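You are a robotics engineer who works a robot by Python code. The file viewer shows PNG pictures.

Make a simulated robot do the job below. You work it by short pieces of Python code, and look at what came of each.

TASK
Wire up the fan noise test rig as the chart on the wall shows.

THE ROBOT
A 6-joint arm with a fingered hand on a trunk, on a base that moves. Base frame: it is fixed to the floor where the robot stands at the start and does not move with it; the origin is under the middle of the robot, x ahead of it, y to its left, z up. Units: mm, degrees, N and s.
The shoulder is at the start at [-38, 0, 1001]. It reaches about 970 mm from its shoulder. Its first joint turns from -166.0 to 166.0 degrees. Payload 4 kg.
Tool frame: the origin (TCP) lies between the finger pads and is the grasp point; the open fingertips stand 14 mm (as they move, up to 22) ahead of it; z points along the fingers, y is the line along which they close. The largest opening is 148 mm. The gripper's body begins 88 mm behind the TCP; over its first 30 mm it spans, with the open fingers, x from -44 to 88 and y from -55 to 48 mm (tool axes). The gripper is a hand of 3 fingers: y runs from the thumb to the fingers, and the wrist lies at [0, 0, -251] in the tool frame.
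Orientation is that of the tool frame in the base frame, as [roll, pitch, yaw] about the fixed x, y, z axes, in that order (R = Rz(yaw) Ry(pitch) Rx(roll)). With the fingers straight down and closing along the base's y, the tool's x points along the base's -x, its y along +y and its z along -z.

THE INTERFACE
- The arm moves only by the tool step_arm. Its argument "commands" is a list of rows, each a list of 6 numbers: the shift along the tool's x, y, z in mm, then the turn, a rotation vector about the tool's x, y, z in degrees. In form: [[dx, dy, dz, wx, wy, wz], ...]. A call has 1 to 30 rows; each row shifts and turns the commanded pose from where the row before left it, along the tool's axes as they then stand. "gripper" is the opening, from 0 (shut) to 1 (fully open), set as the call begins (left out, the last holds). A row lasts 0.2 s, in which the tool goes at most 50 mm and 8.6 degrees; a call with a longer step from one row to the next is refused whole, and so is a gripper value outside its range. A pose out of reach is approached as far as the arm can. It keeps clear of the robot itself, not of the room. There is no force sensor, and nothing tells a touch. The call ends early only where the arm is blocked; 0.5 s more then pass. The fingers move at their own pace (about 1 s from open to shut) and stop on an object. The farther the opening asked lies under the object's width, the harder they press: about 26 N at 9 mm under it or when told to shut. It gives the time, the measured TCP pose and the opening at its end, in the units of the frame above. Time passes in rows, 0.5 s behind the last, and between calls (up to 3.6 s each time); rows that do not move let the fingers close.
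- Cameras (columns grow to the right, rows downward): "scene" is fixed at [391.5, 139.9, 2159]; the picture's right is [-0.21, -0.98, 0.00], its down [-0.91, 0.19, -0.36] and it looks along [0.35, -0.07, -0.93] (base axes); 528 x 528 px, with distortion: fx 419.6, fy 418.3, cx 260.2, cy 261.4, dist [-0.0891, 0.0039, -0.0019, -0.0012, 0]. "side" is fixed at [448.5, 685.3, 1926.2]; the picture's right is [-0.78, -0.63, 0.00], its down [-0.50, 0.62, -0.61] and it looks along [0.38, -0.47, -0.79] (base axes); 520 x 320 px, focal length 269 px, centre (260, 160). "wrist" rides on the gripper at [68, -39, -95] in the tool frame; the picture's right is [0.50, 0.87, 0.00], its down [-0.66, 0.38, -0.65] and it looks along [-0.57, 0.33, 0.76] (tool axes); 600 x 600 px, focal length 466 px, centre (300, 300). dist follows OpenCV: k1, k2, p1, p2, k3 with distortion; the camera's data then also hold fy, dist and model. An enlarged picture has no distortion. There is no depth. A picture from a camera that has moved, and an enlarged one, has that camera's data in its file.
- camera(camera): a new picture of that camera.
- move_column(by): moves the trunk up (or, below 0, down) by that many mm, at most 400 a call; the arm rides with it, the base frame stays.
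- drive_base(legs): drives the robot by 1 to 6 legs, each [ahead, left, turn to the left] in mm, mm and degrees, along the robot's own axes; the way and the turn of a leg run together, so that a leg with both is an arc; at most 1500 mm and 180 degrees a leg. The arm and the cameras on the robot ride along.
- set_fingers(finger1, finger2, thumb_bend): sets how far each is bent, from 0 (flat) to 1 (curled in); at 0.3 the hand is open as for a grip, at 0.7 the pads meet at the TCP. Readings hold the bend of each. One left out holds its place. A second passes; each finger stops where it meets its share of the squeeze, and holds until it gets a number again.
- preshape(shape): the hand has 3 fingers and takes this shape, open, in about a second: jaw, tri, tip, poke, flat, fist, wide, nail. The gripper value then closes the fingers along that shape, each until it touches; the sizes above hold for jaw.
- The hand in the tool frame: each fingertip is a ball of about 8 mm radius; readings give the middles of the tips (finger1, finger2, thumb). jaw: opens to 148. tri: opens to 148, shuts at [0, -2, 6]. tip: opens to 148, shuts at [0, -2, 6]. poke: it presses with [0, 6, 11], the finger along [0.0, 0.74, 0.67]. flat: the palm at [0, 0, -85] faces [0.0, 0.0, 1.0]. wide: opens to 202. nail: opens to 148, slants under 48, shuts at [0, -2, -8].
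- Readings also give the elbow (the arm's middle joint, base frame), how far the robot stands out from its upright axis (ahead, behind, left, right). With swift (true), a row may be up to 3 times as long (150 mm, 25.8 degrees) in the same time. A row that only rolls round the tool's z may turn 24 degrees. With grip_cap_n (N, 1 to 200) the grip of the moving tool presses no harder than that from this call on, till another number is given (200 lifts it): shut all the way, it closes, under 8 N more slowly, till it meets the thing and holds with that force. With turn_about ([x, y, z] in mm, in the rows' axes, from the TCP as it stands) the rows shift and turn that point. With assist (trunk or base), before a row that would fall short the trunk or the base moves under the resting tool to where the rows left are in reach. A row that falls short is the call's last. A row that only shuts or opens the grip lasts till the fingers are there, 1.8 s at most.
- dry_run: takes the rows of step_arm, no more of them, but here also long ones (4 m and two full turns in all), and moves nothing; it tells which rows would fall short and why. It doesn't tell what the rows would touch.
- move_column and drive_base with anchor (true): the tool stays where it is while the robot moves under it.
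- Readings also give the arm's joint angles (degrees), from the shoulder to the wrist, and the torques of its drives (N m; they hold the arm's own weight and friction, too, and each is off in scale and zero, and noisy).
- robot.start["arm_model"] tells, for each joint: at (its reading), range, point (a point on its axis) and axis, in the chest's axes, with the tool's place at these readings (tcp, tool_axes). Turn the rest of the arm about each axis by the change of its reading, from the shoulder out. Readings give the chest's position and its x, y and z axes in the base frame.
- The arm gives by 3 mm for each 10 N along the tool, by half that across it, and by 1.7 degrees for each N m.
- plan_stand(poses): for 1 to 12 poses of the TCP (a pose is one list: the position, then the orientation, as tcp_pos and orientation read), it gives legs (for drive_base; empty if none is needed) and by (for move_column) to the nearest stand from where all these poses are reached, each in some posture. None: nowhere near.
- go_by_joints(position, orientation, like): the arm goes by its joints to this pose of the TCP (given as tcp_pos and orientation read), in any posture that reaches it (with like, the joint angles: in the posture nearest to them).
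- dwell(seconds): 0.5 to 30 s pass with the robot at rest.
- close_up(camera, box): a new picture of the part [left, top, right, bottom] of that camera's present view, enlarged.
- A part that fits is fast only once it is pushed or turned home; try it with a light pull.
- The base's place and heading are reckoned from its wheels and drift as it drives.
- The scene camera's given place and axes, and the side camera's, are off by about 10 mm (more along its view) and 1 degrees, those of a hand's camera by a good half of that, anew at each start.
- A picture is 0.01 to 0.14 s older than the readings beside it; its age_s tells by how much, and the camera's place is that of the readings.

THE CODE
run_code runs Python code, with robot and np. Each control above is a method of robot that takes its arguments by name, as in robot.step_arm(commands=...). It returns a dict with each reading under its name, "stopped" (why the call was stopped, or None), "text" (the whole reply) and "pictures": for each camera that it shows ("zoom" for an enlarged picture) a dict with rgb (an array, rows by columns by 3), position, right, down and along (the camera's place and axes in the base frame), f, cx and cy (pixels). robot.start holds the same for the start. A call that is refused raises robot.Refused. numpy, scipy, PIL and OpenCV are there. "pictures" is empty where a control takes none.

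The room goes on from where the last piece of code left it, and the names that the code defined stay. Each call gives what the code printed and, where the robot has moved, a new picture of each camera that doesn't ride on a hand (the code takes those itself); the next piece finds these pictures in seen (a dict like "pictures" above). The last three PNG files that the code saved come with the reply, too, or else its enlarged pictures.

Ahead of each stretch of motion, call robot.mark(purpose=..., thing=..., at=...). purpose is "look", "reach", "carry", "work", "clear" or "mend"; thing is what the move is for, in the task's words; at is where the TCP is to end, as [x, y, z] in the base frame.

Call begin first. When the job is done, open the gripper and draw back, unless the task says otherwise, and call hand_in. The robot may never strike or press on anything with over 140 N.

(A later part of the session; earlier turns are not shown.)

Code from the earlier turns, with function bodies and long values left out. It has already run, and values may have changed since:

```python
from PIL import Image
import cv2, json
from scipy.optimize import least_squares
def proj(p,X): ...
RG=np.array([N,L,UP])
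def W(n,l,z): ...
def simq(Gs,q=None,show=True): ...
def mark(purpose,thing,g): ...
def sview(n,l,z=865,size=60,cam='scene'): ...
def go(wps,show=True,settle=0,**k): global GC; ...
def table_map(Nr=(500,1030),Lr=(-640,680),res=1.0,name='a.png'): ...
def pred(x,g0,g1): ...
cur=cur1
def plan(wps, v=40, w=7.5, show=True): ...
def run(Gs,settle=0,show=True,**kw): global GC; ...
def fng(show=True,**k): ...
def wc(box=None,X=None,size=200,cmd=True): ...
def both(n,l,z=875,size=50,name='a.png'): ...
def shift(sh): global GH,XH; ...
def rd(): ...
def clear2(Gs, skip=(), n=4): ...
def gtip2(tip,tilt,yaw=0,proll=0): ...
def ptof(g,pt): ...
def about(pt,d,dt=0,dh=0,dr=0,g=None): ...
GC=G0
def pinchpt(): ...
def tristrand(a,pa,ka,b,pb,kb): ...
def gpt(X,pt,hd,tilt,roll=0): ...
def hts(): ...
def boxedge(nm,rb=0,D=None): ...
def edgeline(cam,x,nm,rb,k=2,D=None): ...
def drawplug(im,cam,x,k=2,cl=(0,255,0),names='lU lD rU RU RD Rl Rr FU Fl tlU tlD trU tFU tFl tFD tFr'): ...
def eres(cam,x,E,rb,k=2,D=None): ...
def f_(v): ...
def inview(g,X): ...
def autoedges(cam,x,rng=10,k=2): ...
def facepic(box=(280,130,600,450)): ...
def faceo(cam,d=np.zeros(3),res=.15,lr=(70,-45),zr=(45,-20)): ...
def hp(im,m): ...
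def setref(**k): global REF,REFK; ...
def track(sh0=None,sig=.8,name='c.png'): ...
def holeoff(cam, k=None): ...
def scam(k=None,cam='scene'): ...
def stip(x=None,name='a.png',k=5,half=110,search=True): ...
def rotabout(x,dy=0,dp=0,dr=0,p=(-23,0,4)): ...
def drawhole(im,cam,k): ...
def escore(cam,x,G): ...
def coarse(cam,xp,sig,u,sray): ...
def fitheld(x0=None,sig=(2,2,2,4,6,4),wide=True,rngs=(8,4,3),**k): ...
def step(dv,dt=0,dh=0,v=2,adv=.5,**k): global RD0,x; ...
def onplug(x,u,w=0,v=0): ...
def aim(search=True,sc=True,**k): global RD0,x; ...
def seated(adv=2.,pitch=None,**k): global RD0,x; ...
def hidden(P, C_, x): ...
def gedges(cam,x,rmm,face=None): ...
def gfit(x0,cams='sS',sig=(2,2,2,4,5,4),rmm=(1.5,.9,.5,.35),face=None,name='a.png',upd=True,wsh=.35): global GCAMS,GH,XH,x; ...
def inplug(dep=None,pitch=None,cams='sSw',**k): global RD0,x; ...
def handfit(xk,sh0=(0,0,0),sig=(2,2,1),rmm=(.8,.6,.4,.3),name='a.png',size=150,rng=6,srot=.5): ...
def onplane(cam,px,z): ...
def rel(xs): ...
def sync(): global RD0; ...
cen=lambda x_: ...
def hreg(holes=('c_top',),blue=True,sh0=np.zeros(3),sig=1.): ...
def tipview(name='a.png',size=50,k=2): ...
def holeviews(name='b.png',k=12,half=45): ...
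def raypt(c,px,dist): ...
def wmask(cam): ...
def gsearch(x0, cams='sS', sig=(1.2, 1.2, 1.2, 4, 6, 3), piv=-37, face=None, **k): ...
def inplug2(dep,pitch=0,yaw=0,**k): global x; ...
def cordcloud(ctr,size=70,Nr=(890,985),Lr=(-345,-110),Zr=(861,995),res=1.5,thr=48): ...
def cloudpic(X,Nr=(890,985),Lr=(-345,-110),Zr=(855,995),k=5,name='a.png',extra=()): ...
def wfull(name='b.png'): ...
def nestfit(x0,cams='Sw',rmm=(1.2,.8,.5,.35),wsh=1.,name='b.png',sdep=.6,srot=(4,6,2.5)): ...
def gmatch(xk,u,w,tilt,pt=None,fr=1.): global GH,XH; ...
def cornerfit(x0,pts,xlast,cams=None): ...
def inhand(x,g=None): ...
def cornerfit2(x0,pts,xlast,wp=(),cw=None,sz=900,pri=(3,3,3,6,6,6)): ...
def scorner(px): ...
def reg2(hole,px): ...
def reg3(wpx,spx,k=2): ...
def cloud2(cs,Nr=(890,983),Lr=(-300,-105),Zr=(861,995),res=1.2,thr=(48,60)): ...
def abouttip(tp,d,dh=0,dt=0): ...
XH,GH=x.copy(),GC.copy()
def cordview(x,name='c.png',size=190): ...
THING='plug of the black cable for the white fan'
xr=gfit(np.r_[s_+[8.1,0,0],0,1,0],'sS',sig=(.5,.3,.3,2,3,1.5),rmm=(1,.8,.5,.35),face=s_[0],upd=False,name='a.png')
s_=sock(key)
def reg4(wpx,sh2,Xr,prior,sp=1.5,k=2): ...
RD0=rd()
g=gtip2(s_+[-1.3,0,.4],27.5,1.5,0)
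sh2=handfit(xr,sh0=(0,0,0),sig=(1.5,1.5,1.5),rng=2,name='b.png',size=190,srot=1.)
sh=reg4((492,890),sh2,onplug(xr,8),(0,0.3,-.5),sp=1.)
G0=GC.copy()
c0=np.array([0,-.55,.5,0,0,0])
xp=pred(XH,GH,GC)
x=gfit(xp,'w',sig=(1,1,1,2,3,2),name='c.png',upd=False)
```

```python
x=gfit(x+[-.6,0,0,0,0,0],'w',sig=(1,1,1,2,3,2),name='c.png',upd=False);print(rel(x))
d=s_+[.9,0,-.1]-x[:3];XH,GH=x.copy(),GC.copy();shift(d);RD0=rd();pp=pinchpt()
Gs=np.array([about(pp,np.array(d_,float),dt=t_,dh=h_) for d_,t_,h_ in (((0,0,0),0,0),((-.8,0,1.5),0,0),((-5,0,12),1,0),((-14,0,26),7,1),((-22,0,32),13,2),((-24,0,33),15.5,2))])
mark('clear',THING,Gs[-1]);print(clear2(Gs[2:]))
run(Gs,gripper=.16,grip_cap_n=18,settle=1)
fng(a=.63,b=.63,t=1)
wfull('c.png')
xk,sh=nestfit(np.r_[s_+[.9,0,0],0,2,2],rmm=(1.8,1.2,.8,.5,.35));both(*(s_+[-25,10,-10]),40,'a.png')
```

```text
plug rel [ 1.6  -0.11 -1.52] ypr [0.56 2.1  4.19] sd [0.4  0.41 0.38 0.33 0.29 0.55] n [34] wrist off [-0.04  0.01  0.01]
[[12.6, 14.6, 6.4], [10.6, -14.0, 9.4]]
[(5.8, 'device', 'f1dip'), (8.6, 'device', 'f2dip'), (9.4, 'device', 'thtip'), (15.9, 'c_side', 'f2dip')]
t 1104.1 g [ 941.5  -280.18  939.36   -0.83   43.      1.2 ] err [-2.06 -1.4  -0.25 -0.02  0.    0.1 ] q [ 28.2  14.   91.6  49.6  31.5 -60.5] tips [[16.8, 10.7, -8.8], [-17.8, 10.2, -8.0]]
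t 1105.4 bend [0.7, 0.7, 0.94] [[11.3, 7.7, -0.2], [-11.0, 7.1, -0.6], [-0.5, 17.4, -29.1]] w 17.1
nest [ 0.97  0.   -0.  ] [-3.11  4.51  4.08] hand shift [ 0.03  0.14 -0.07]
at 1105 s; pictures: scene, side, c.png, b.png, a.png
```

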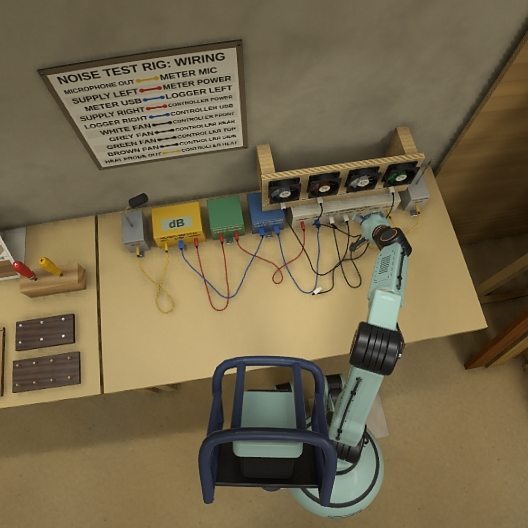

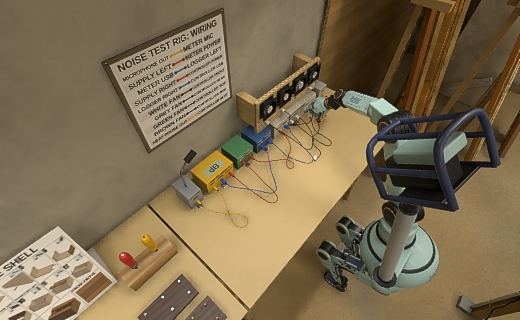

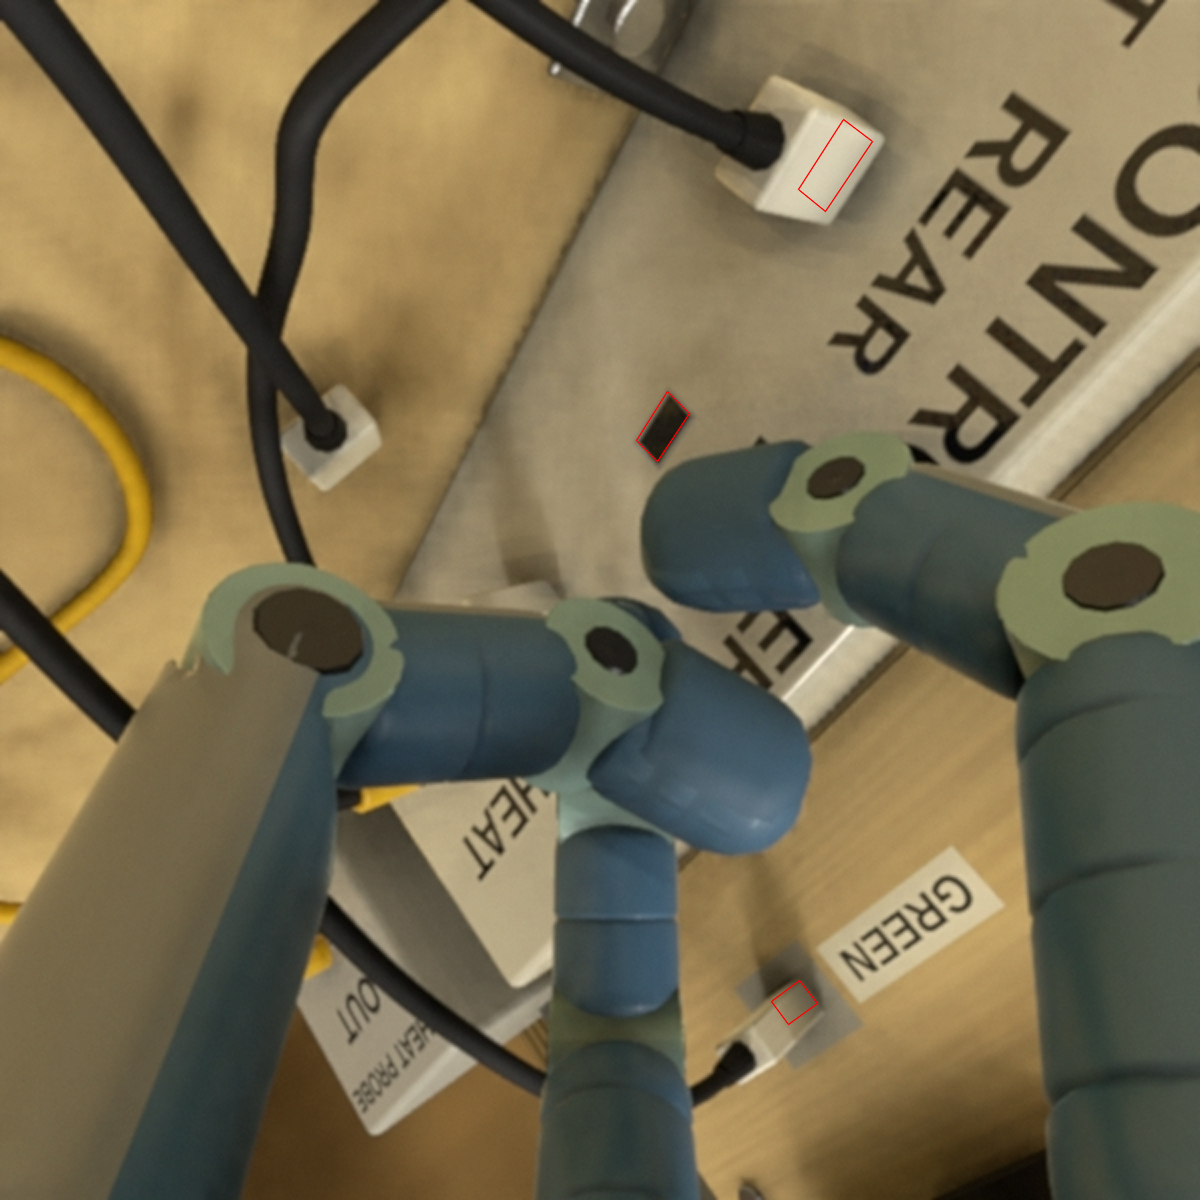

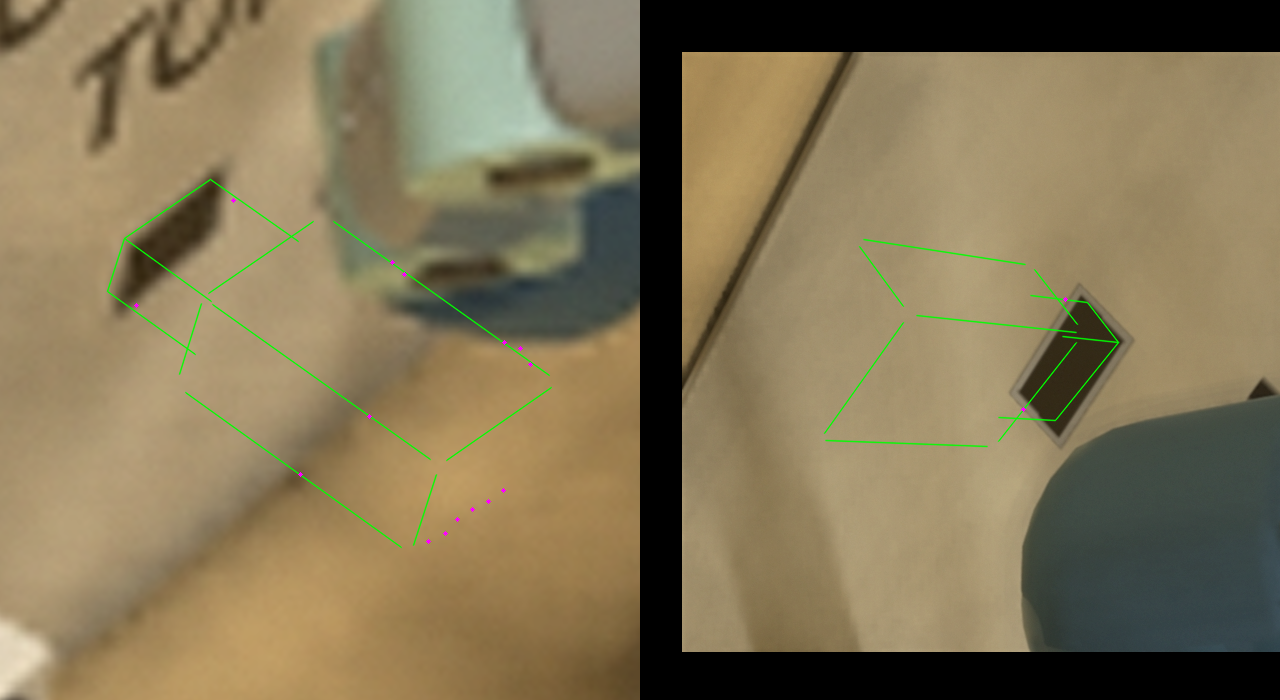

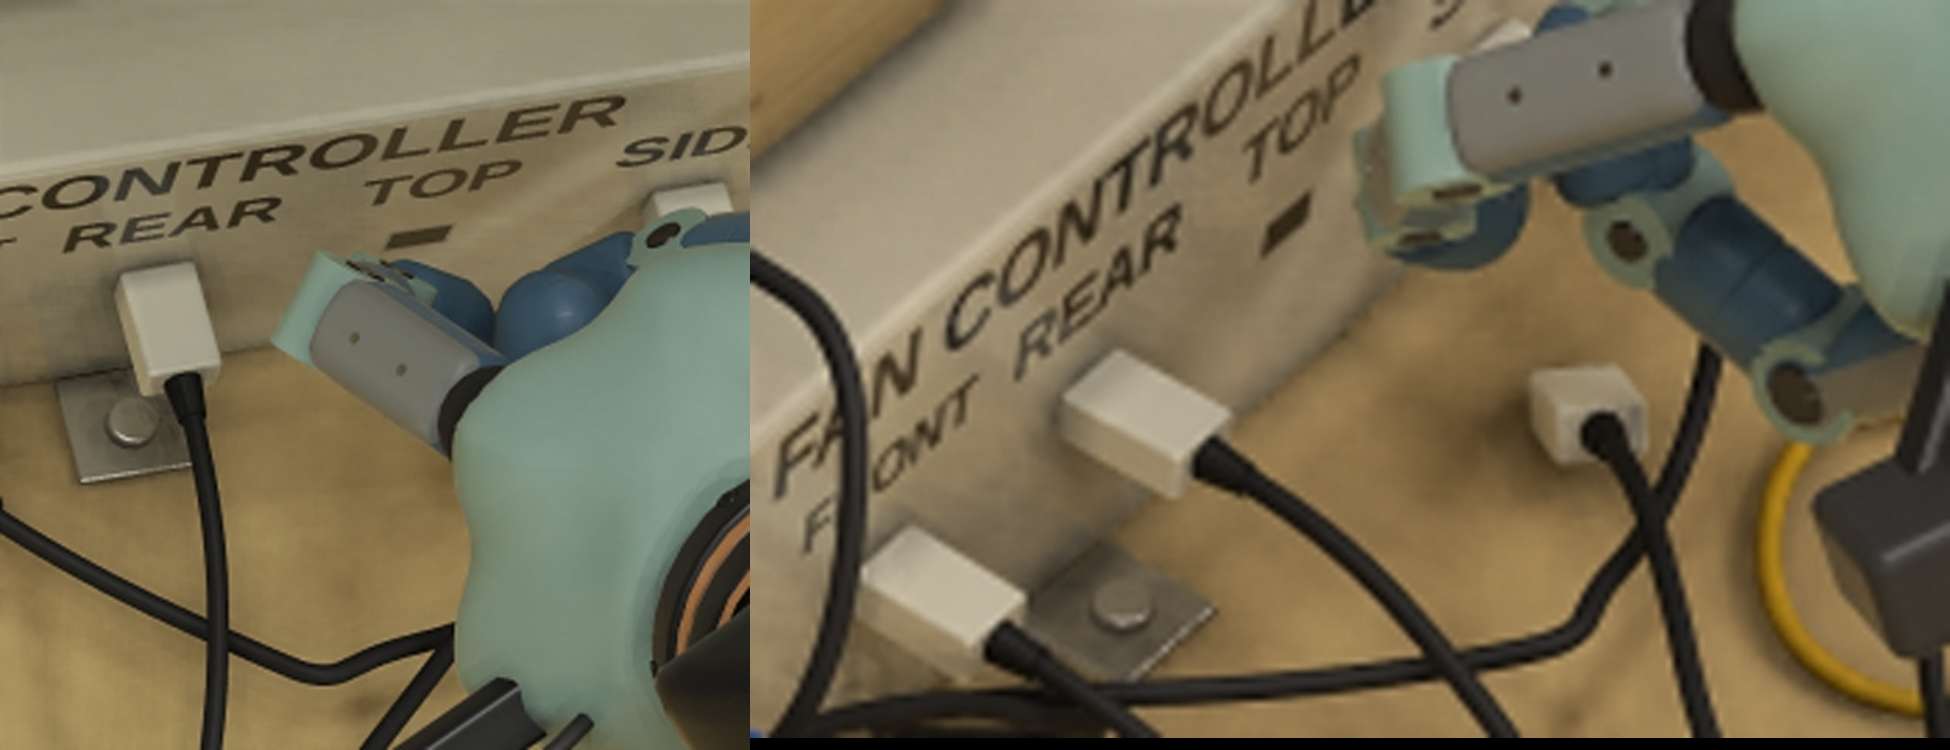

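```python
cS=sview(945,-295,875,18,'side');cW=wc(X=W(945,-295,875),size=110)
Image.fromarray(cv2.resize(np.clip(cS['rgb']*1.5,0,255).astype(np.uint8),None,fx=3,fy=3,interpolation=cv2.INTER_CUBIC)).save('a.png')
Image.fromarray(cv2.resize(np.clip(cW['rgb']*1.4,0,255).astype(np.uint8),None,fx=2,fy=2,interpolation=cv2.INTER_CUBIC)).save('b.png')
t=table_map((640,1030),(-420,60),.4,'c.png')
```

```text
at 1105 s; pictures: a.png, b.png, c.png
```

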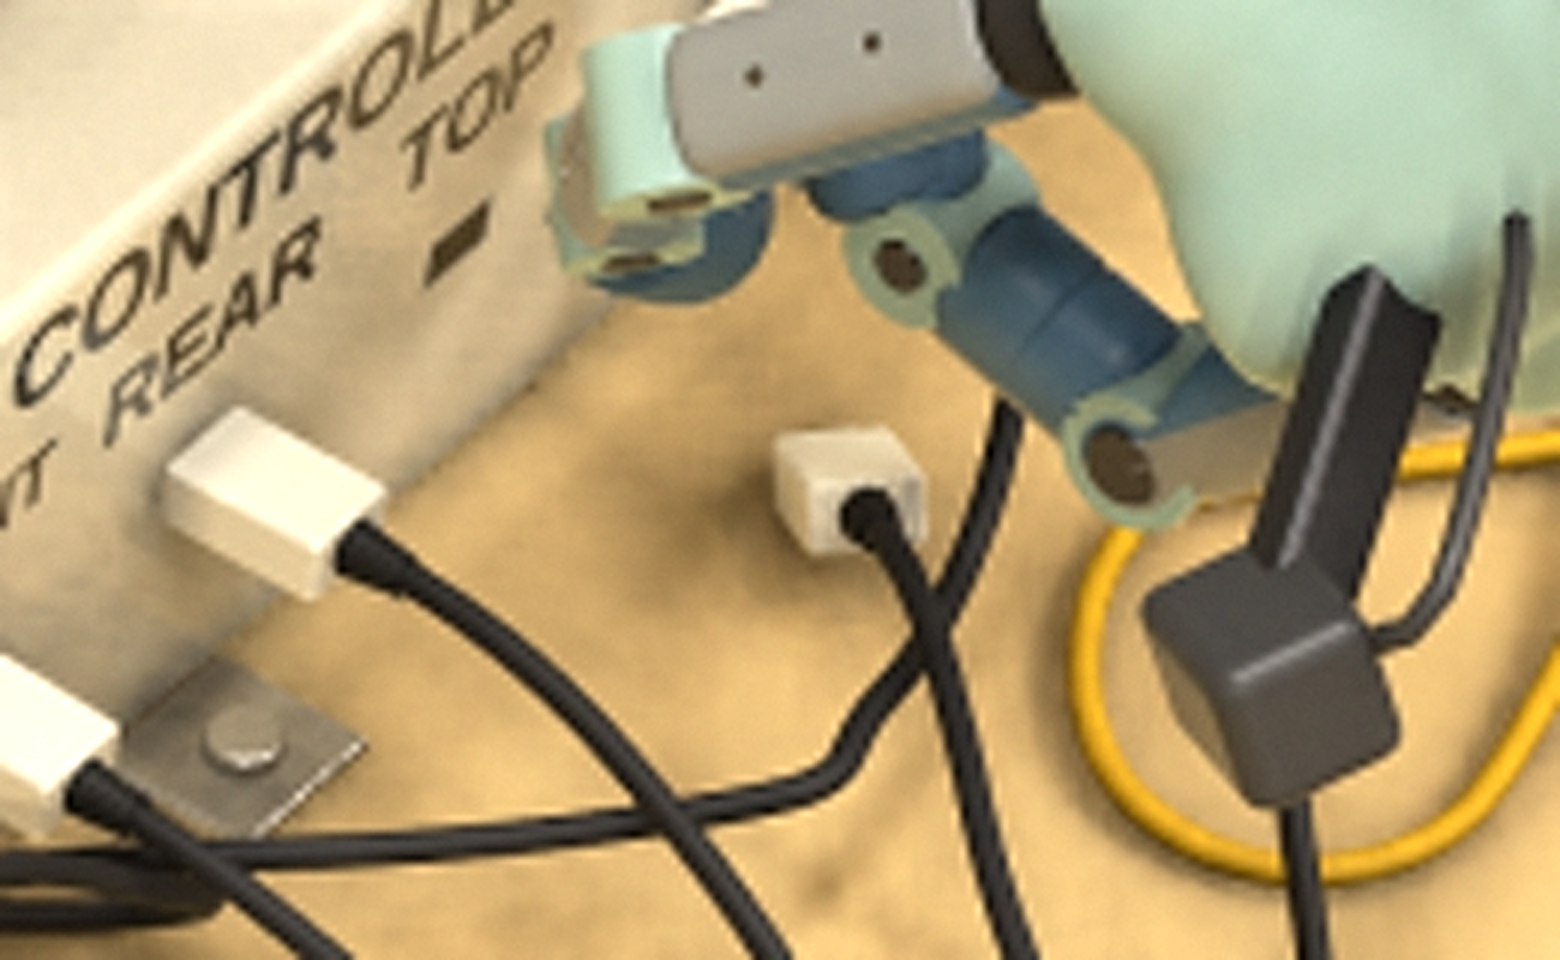

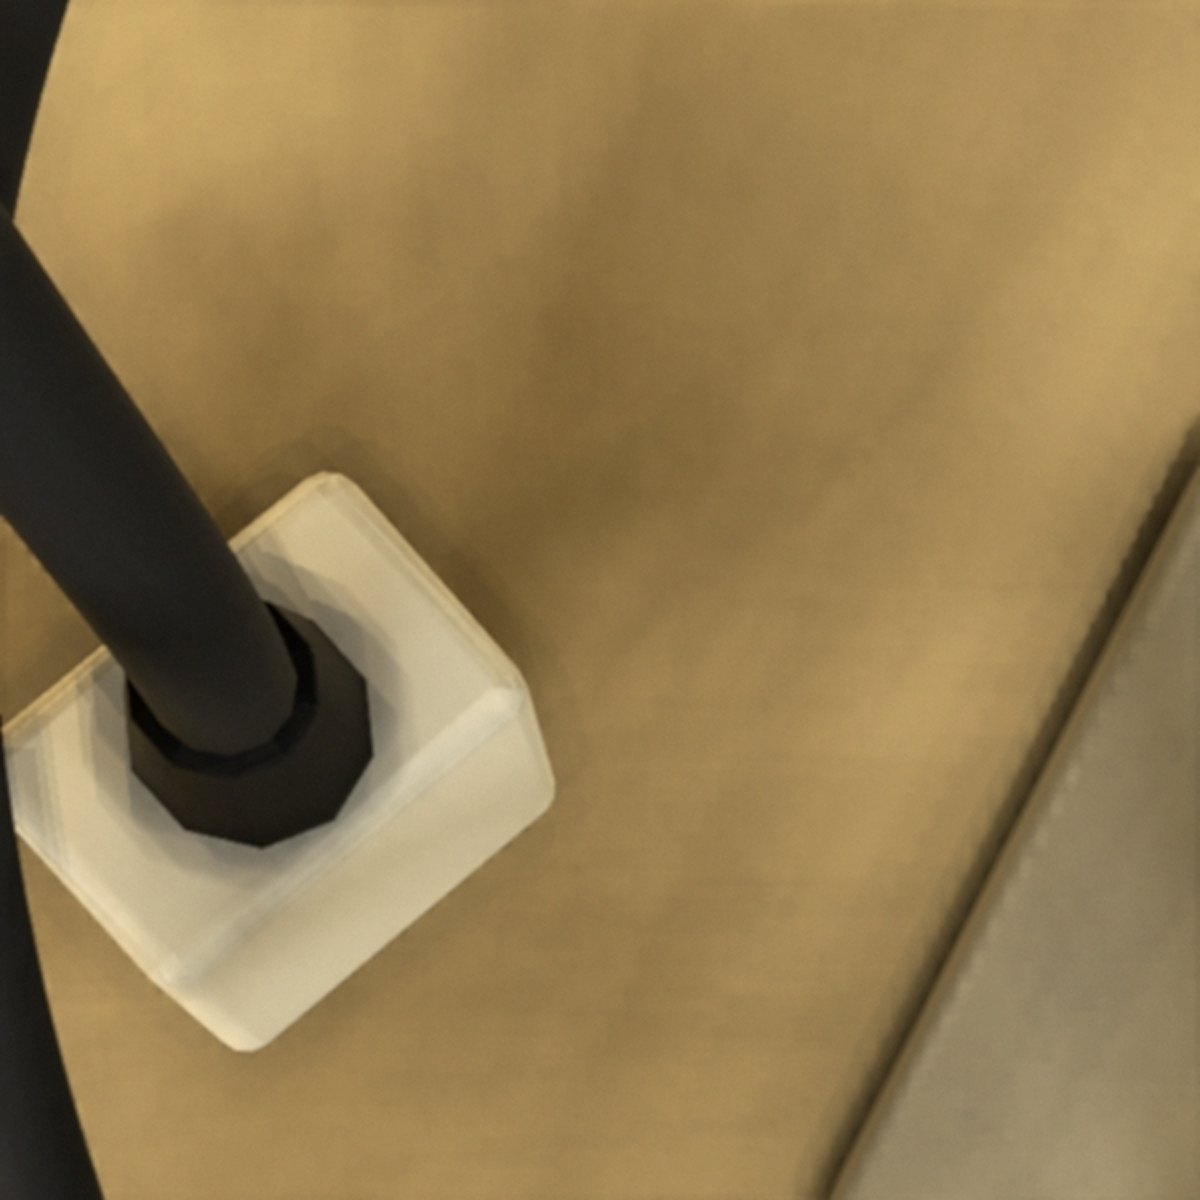

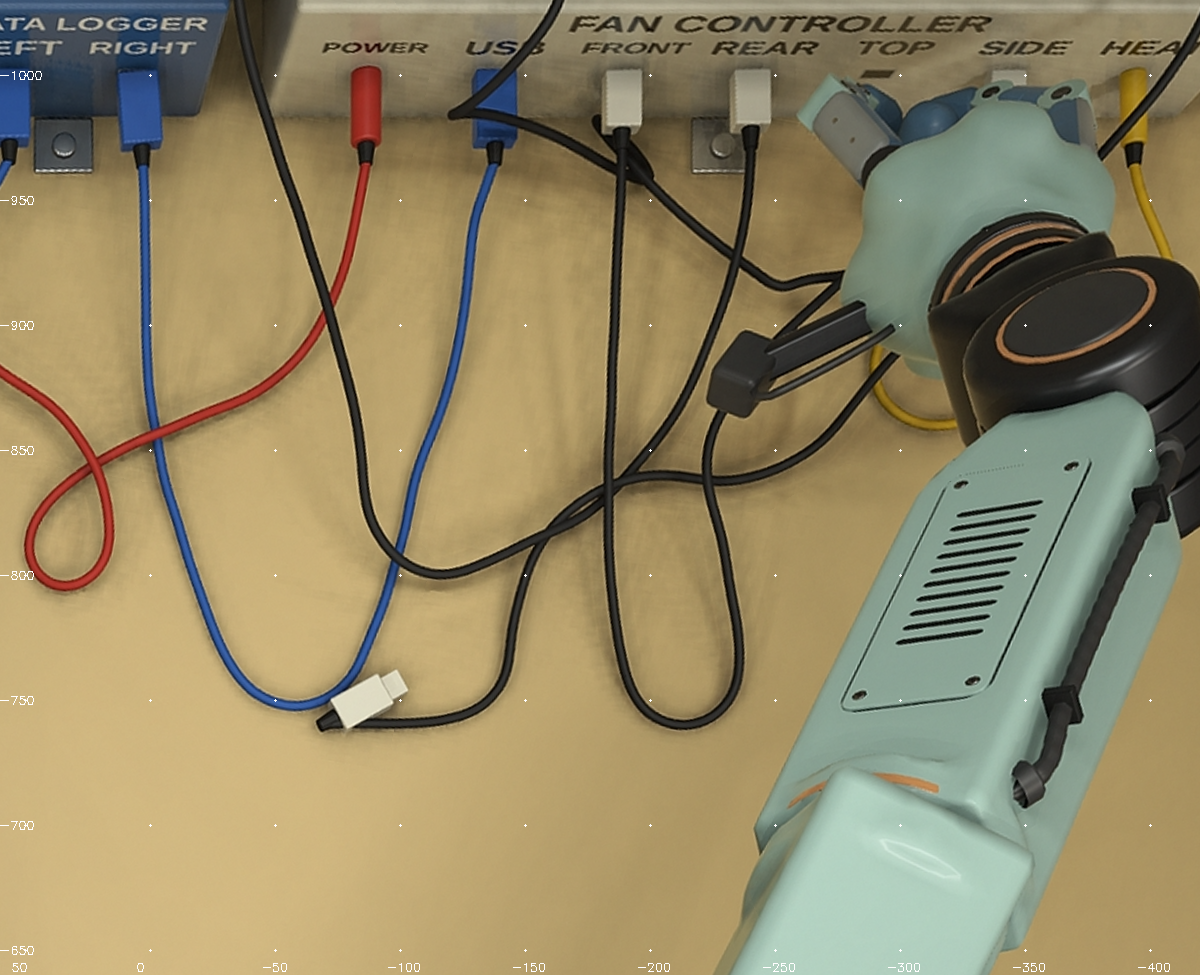

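```python
obs=[(cW,2,[((0,7,4.5),(524,686)),((0,-7,4.5),(165,987)),((0,7,-4.5),(332,464)),((22,7,4.5),(560,800)),((22,-7,4.5),(245,1058))]),
(cS,3,[((0,7,4.5),(808,478)),((0,-7,4.5),(922,470)),((0,7,-4.5),(810,558)),((0,-7,-4.5),(926,546)),((22,7,4.5),(774,431)),((22,-7,4.5),(888,424)),((22,7,-4.5),(774,506))])]
def ptfit(x0,obs,wsh=.7):
    def f(v):
        r=[]
        for c_,k,ps in obs:
            sc=c_['f']/np.linalg.norm(W(*x0[:3])-c_['position'])
            for (u,vv,w),p in ps: r.append((proj(c_,W(*(onplug(v[:6],u,w,vv)+(v[6:] if 'P' in c_ else 0))))-(np.array(p)-(k-1)/2)/k)/sc/.3)
        return np.r_[np.concatenate(r),v[6:]/wsh]
    o=least_squares(f,np.r_[x0,0,0,0],loss='soft_l1');print(o.x.round(2),o.fun.round(1));return o.x[:6]
xh=ptfit(np.r_[950,-305,865,-45,-35,0.],obs)
xh=gfit(xh,'Sw',sig=(1,1,1,3,3,3),rmm=(.8,.6,.5,.35),wsh=.7,upd=False);print(xh,onplug(xh,0,0),onplug(xh,-9,0))
cS2=sview(915,-270,885,36,'side');cW2=wc(X=W(915,-270,885),size=330)
X=cloud2([cS2,cW2],Nr=(880,975),Lr=(-340,-230),Zr=(861,925),res=.8);cloudpic(X,Nr=(880,985),Lr=(-345,-220),Zr=(855,930),k=7,name='b.png')
```

```text
[ 954.63 -318.23  858.7   -46.31  -28.16   -4.3     0.88   -0.13    0.57] [ 0.7  0.8 -0.1 -0.  -0.3 -0.8 -0.  -0.1 -0.6 -0.1 -0.5  1.4  1.9  0.1 -0.8 -0.7  0.5 -0.4 -0.9  0.4  0.7 -1.2 -0.5  0.   1.3 -0.2  0.8]
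plug rel [-31.18 -36.47 -38.46] ypr [-45.91 -29.19  -4.53] sd [0.37 0.69 0.71 0.22 0.22 0.49] n [58, 19] wrist off [-0.65  0.25  1.23]
[ 953.11 -315.27  861.05  -45.91  -29.19   -4.53] [ 934.89 -296.46  875.68] [ 929.42 -290.82  880.07]
at 1105 s; pictures: a.png, b.png
```

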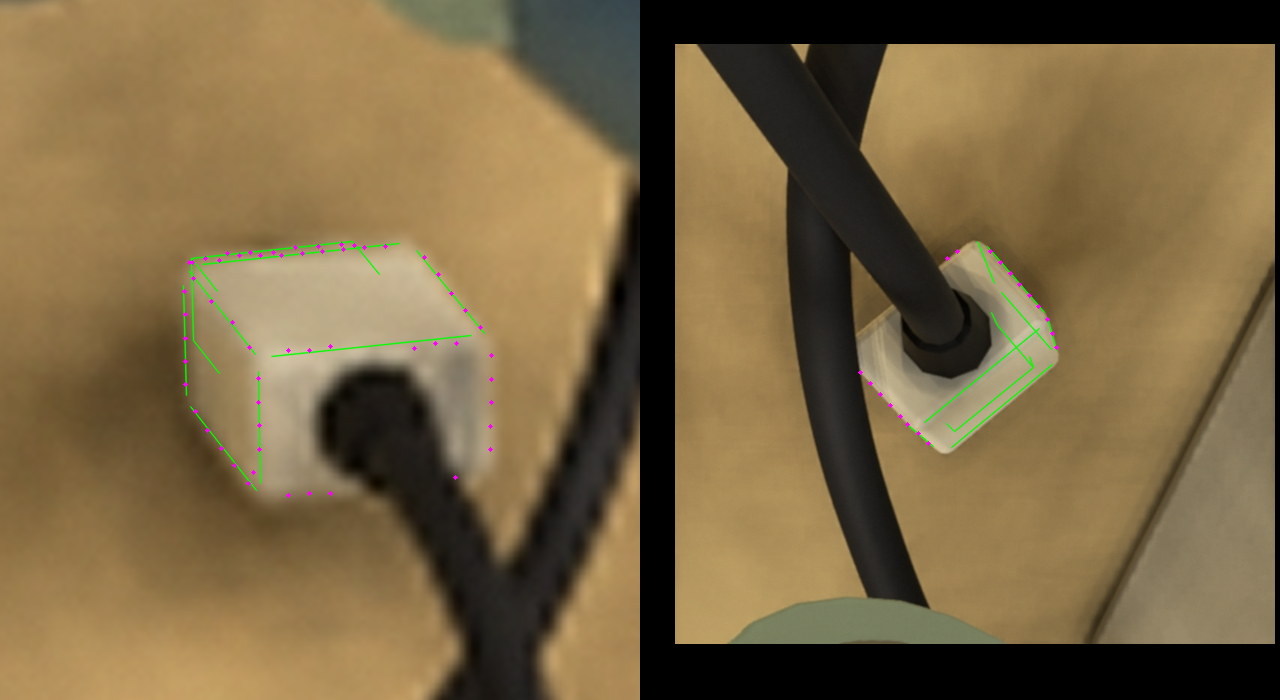

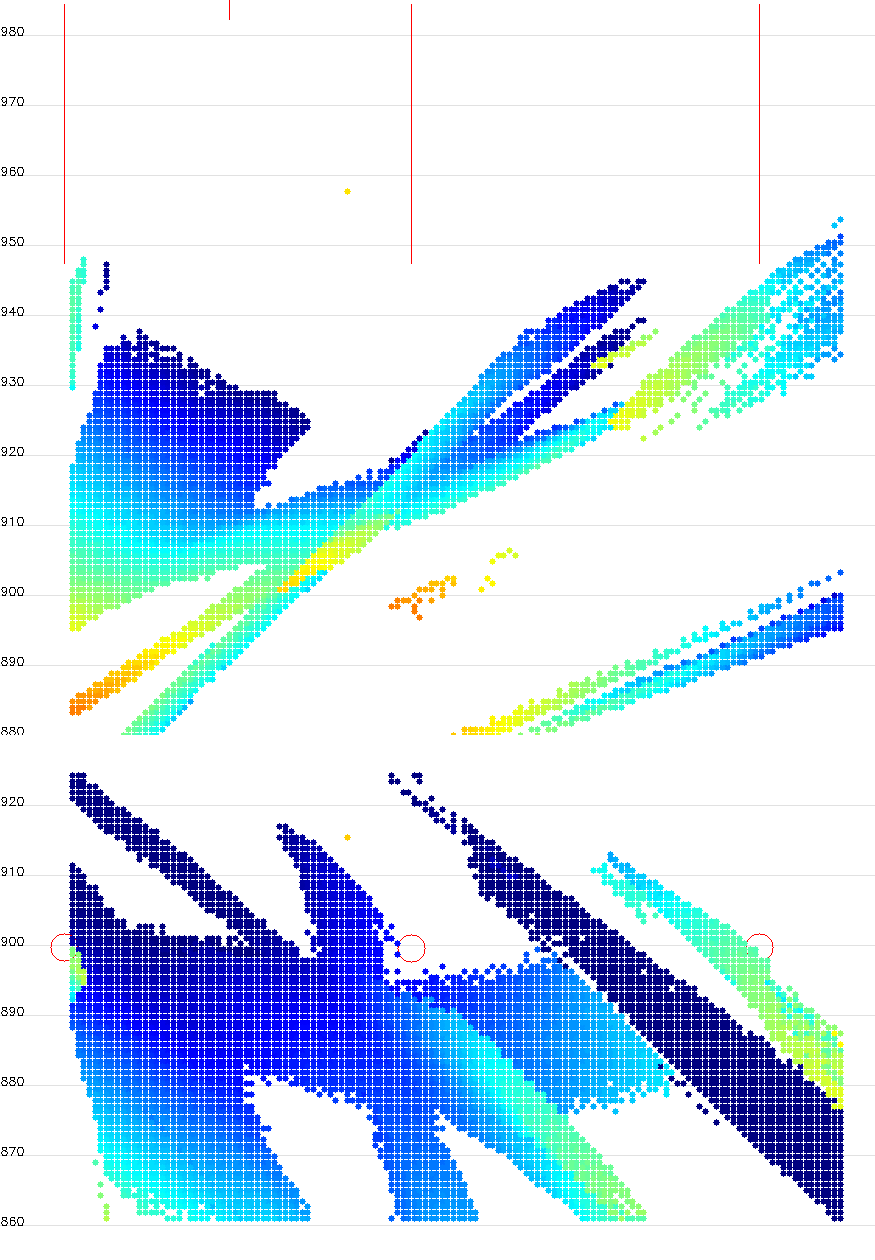

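```python
cA=sview(880,-240,885,44);cB=sview(880,-240,885,36,'side');cW2=wc(box=[0,0,300,300])
X=cloud2([cA,cB],Nr=(820,940),Lr=(-300,-170),Zr=(861,925),res=.8,thr=(52,56));cloudpic(X,Nr=(820,945),Lr=(-305,-165),Zr=(855,930),k=6,name='b.png')
ims=[cv2.resize(np.clip(c['rgb']*1.5,0,255).astype(np.uint8),None,fx=2,fy=2,interpolation=cv2.INTER_CUBIC) for c in (cA,cB)]
Image.fromarray(ims[0]).save('a.png');Image.fromarray(ims[1]).save('c.png')
```

```text
at 1105 s; pictures: b.png, a.png, c.png
```

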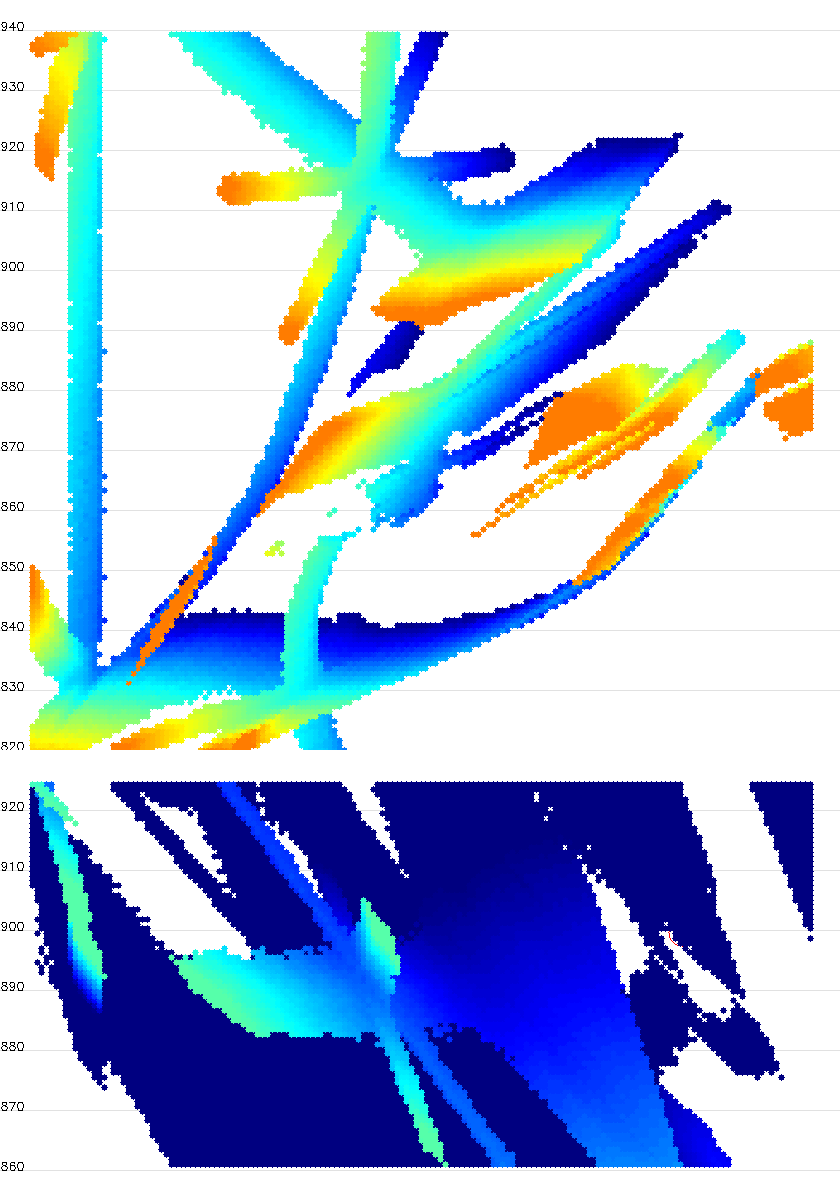

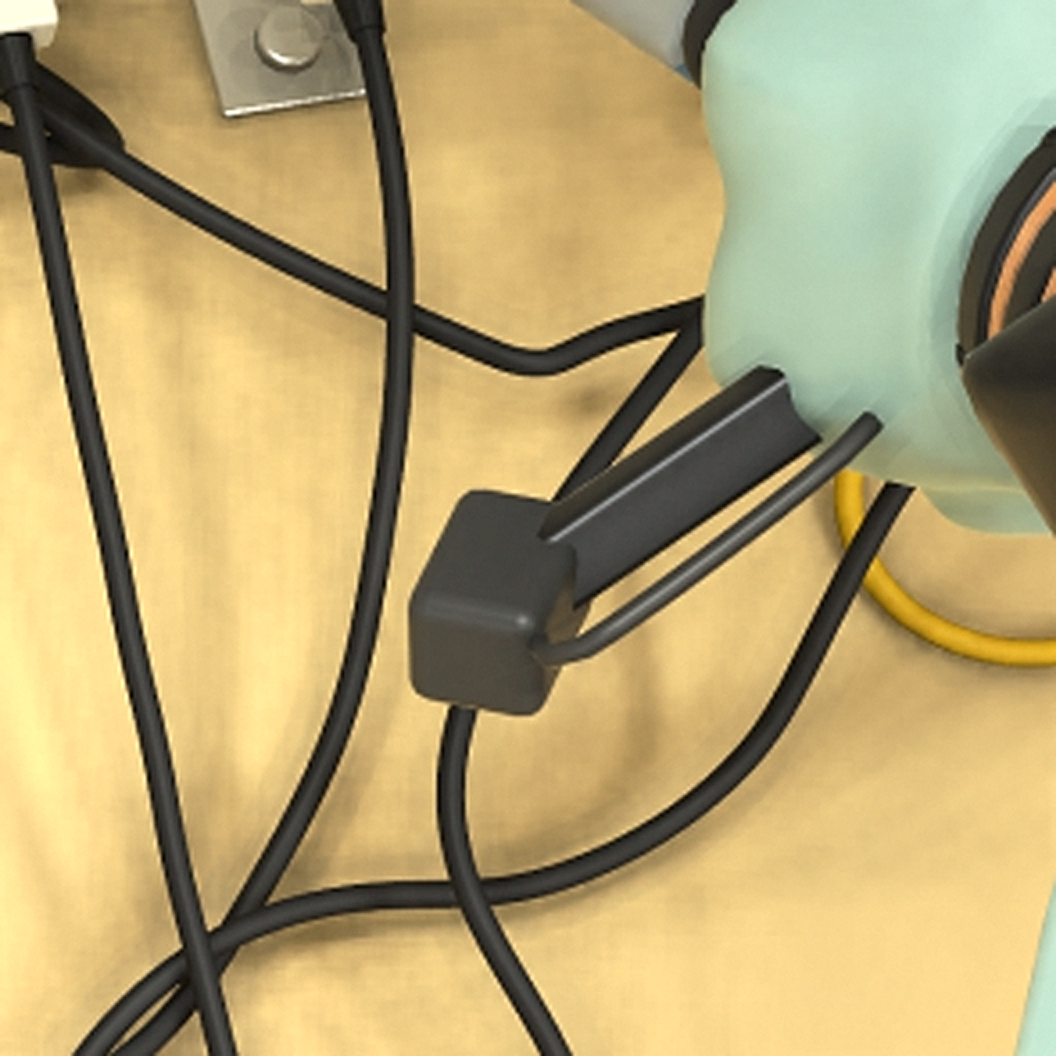

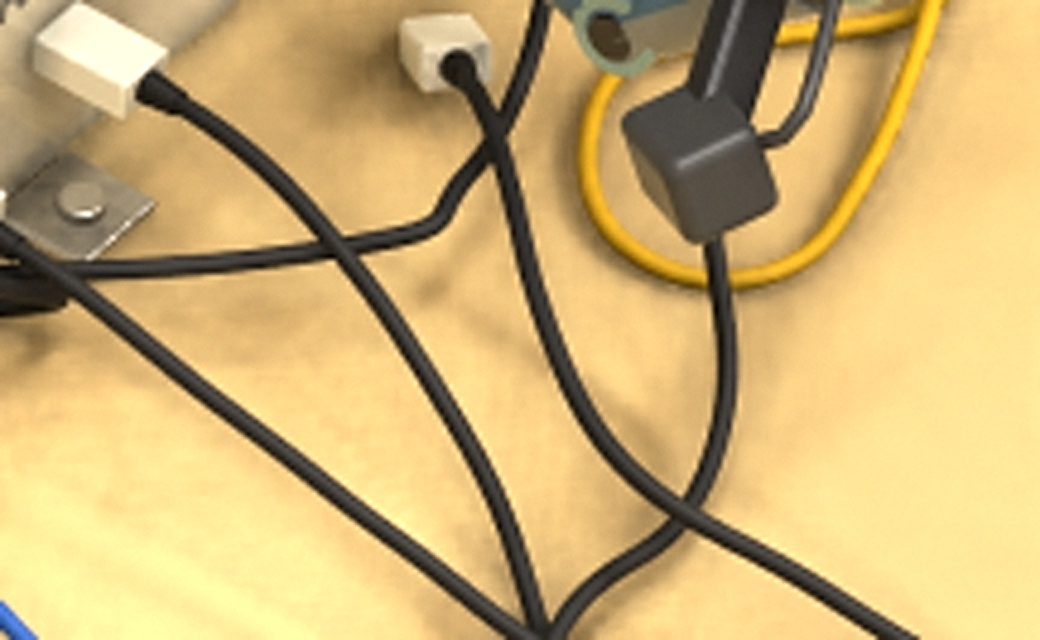

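```python
from scipy.interpolate import splprep,splev
def tri(cA,pa,cB,pb,k=2,Zr=(860,930)):
    tck,_=splprep(np.array(pb,float).T,s=0,k=min(3,len(pb)-1));cv=(np.array(splev(np.linspace(0,1,400),tck)).T-(k-1)/2)/k;out=[]
    for p in pa:
        q=(np.array(p,float)-(k-1)/2)/k;d=RG@(cA['right']*(q[0]-cA['cx'])/cA['f']+cA['down']*(q[1]-cA['cy'])/cA['f']+cA['along']);o=RG@cA['position']
        zs=np.arange(*Zr,.25);X=o+np.outer((zs-o[2])/d[2],d);uv=proj(cB,X@RG);e=np.linalg.norm(uv[:,None]-cv[None],axis=2).min(1);i=e.argmin();out.append(np.r_[X[i],e[i],np.ptp(zs[e<e[i]+1])])
    return np.array(out).round(1)
print('K2',tri(cA,[(690,337),(640,402),(592,463),(566,497),(462,712),(450,790),(468,890)],cB,[(470,80),(498,140),(520,230),(545,320),(580,400),(630,465),(690,515),(790,568)]))
print('K3',tri(cA,[(398,315),(392,450),(378,570),(348,700),(305,810)],cB,[(180,100),(260,165),(335,245),(410,350),(478,470),(520,570),(540,630)]))
print('K1',tri(cA,[(300,265),(398,315),(470,348),(535,364),(610,335),(690,314)],cB,[(100,270),(230,260),(335,245),(430,222),(465,178),(498,140),(528,70),(540,10)]))
print(cur['bend'],cur['fingertips'],GC)
```

```text
K2 [[ 904.7 -264.8  893.5    0.3    2.2]
 [ 895.5 -255.   895.     0.2    2.2]
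 [ 887.  -245.7  896.5    0.3    2.2]
 [ 882.3 -240.6  897.2    0.1    1.8]
 [ 854.  -219.3  895.2    0.2    1.8]
 [ 843.4 -215.2  894.2    0.1    1.5]
 [ 830.  -215.2  890.2    0.2    1.5]]
K3 [[ 915.1 -225.5  892.8    0.2    1.8]
 [ 897.6 -221.7  886.2    0.1    1.5]
 [ 882.6 -217.3  879.8    0.3    2. ]
 [ 866.2 -210.1  874.     0.1    1.5]
 [ 852.2 -201.2  870.8    0.1    1.5]]
K1 [[ 925.6 -214.3  891.     0.2    2.5]
 [ 915.2 -225.6  892.5    0.2    2.2]
 [ 908.9 -234.6  891.5    0.1    2.5]
 [ 889.6 -231.3  929.8    1.2   38.8]
 [ 894.5 -244.2  924.     0.1   59.2]
 [ 918.3 -273.8  868.5    0.    46.2]]
[0.7, 0.7, 0.94] [[11.3, 7.7, -0.2], [-11.0, 7.1, -0.6], [-0.5, 17.4, -29.1]] [ 943.56 -278.79  939.61   -0.82   43.      1.1 ]
at 1105 s; pictures: none, as the robot has not moved
```

```python
sh=hreg(('c_top',),blue=False,sig=1.5);shift(sh)
XC=np.array([885.5,-244.1,896.7]);PC=(0,6,6)
gC=gpt(XC,PC,-47,32);mark('mend',THING,gC)
Gs,ok=plan([gpt(XC+[22,-12,34],PC,-25,37),gpt(XC+[2,-2,16],PC,-46,32),gC],v=16,w=6);simq(Gs);print(clear2(Gs))
if ok:
    run(Gs,settle=1);print(cur['bend'],cur['fingertips'])
    def cordline(P,name='c.png',size=200):
        c=wc(X=W(*ptof(GC,PC)),size=size);k=1.8;big=cv2.resize(np.clip(c['rgb']*1.6,0,255).astype(np.uint8),None,fx=k,fy=k,interpolation=cv2.INTER_CUBIC)
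        for dz,col_ in ((0,(255,0,0)),(-3,(255,255,0)),(3,(0,255,0))):
            p=proj(c,np.array([W(*(q+[0,0,dz])) for q in P]))*k;cv2.polylines(big,[p.round().astype(np.int32)],False,col_,1,cv2.LINE_AA)
        Image.fromarray(big).save(name)
    K2P=np.array([[904.7,-264.8,893.5],[895.5,-255,895],[887,-245.7,896.5],[882.3,-240.6,897.2],[868,-228,896.8],[854,-219.3,895.2]])
    cordline(K2P);both(*XC,36,'a.png')
```

```text
c_top [ 0.  -0.1  0.8] 0.94
hreg [-0.24  0.22 -0.65] chi 0.2
11 rows 1 0 every row is in reach []
n 11 end q [ 11.   9.  97. -27.  37.  55.] min [ 11.   6.  93. -27.  24. -54.] max [27. 13. 98. 45. 38. 55.] step [ 2.  3.  3. 14.  4. 19.] err 0.0
[(31.7, 'device', 'f1tip'), (34.0, 'device', 'f2tip'), (34.6, 'table', 'f1tip'), (34.6, 'table', 'f2tip')]
t 1108.1 g [ 880.44 -241.92  909.45  -46.93   31.8     0.  ] err [-0.87 -2.31  0.08  0.07 -0.2   0.  ] q [ 11.    9.2  97.2 -26.9  37.4  54.8] tips [[18.5, 10.4, 5.8], [-17.8, 9.8, 6.5]]
[0.63, 0.63, 1.0] [[18.5, 10.4, 5.8], [-17.8, 9.8, 6.5], [0.0, 28.8, -38.1]]
at 1108 s; pictures: scene, side, c.png, a.png
```

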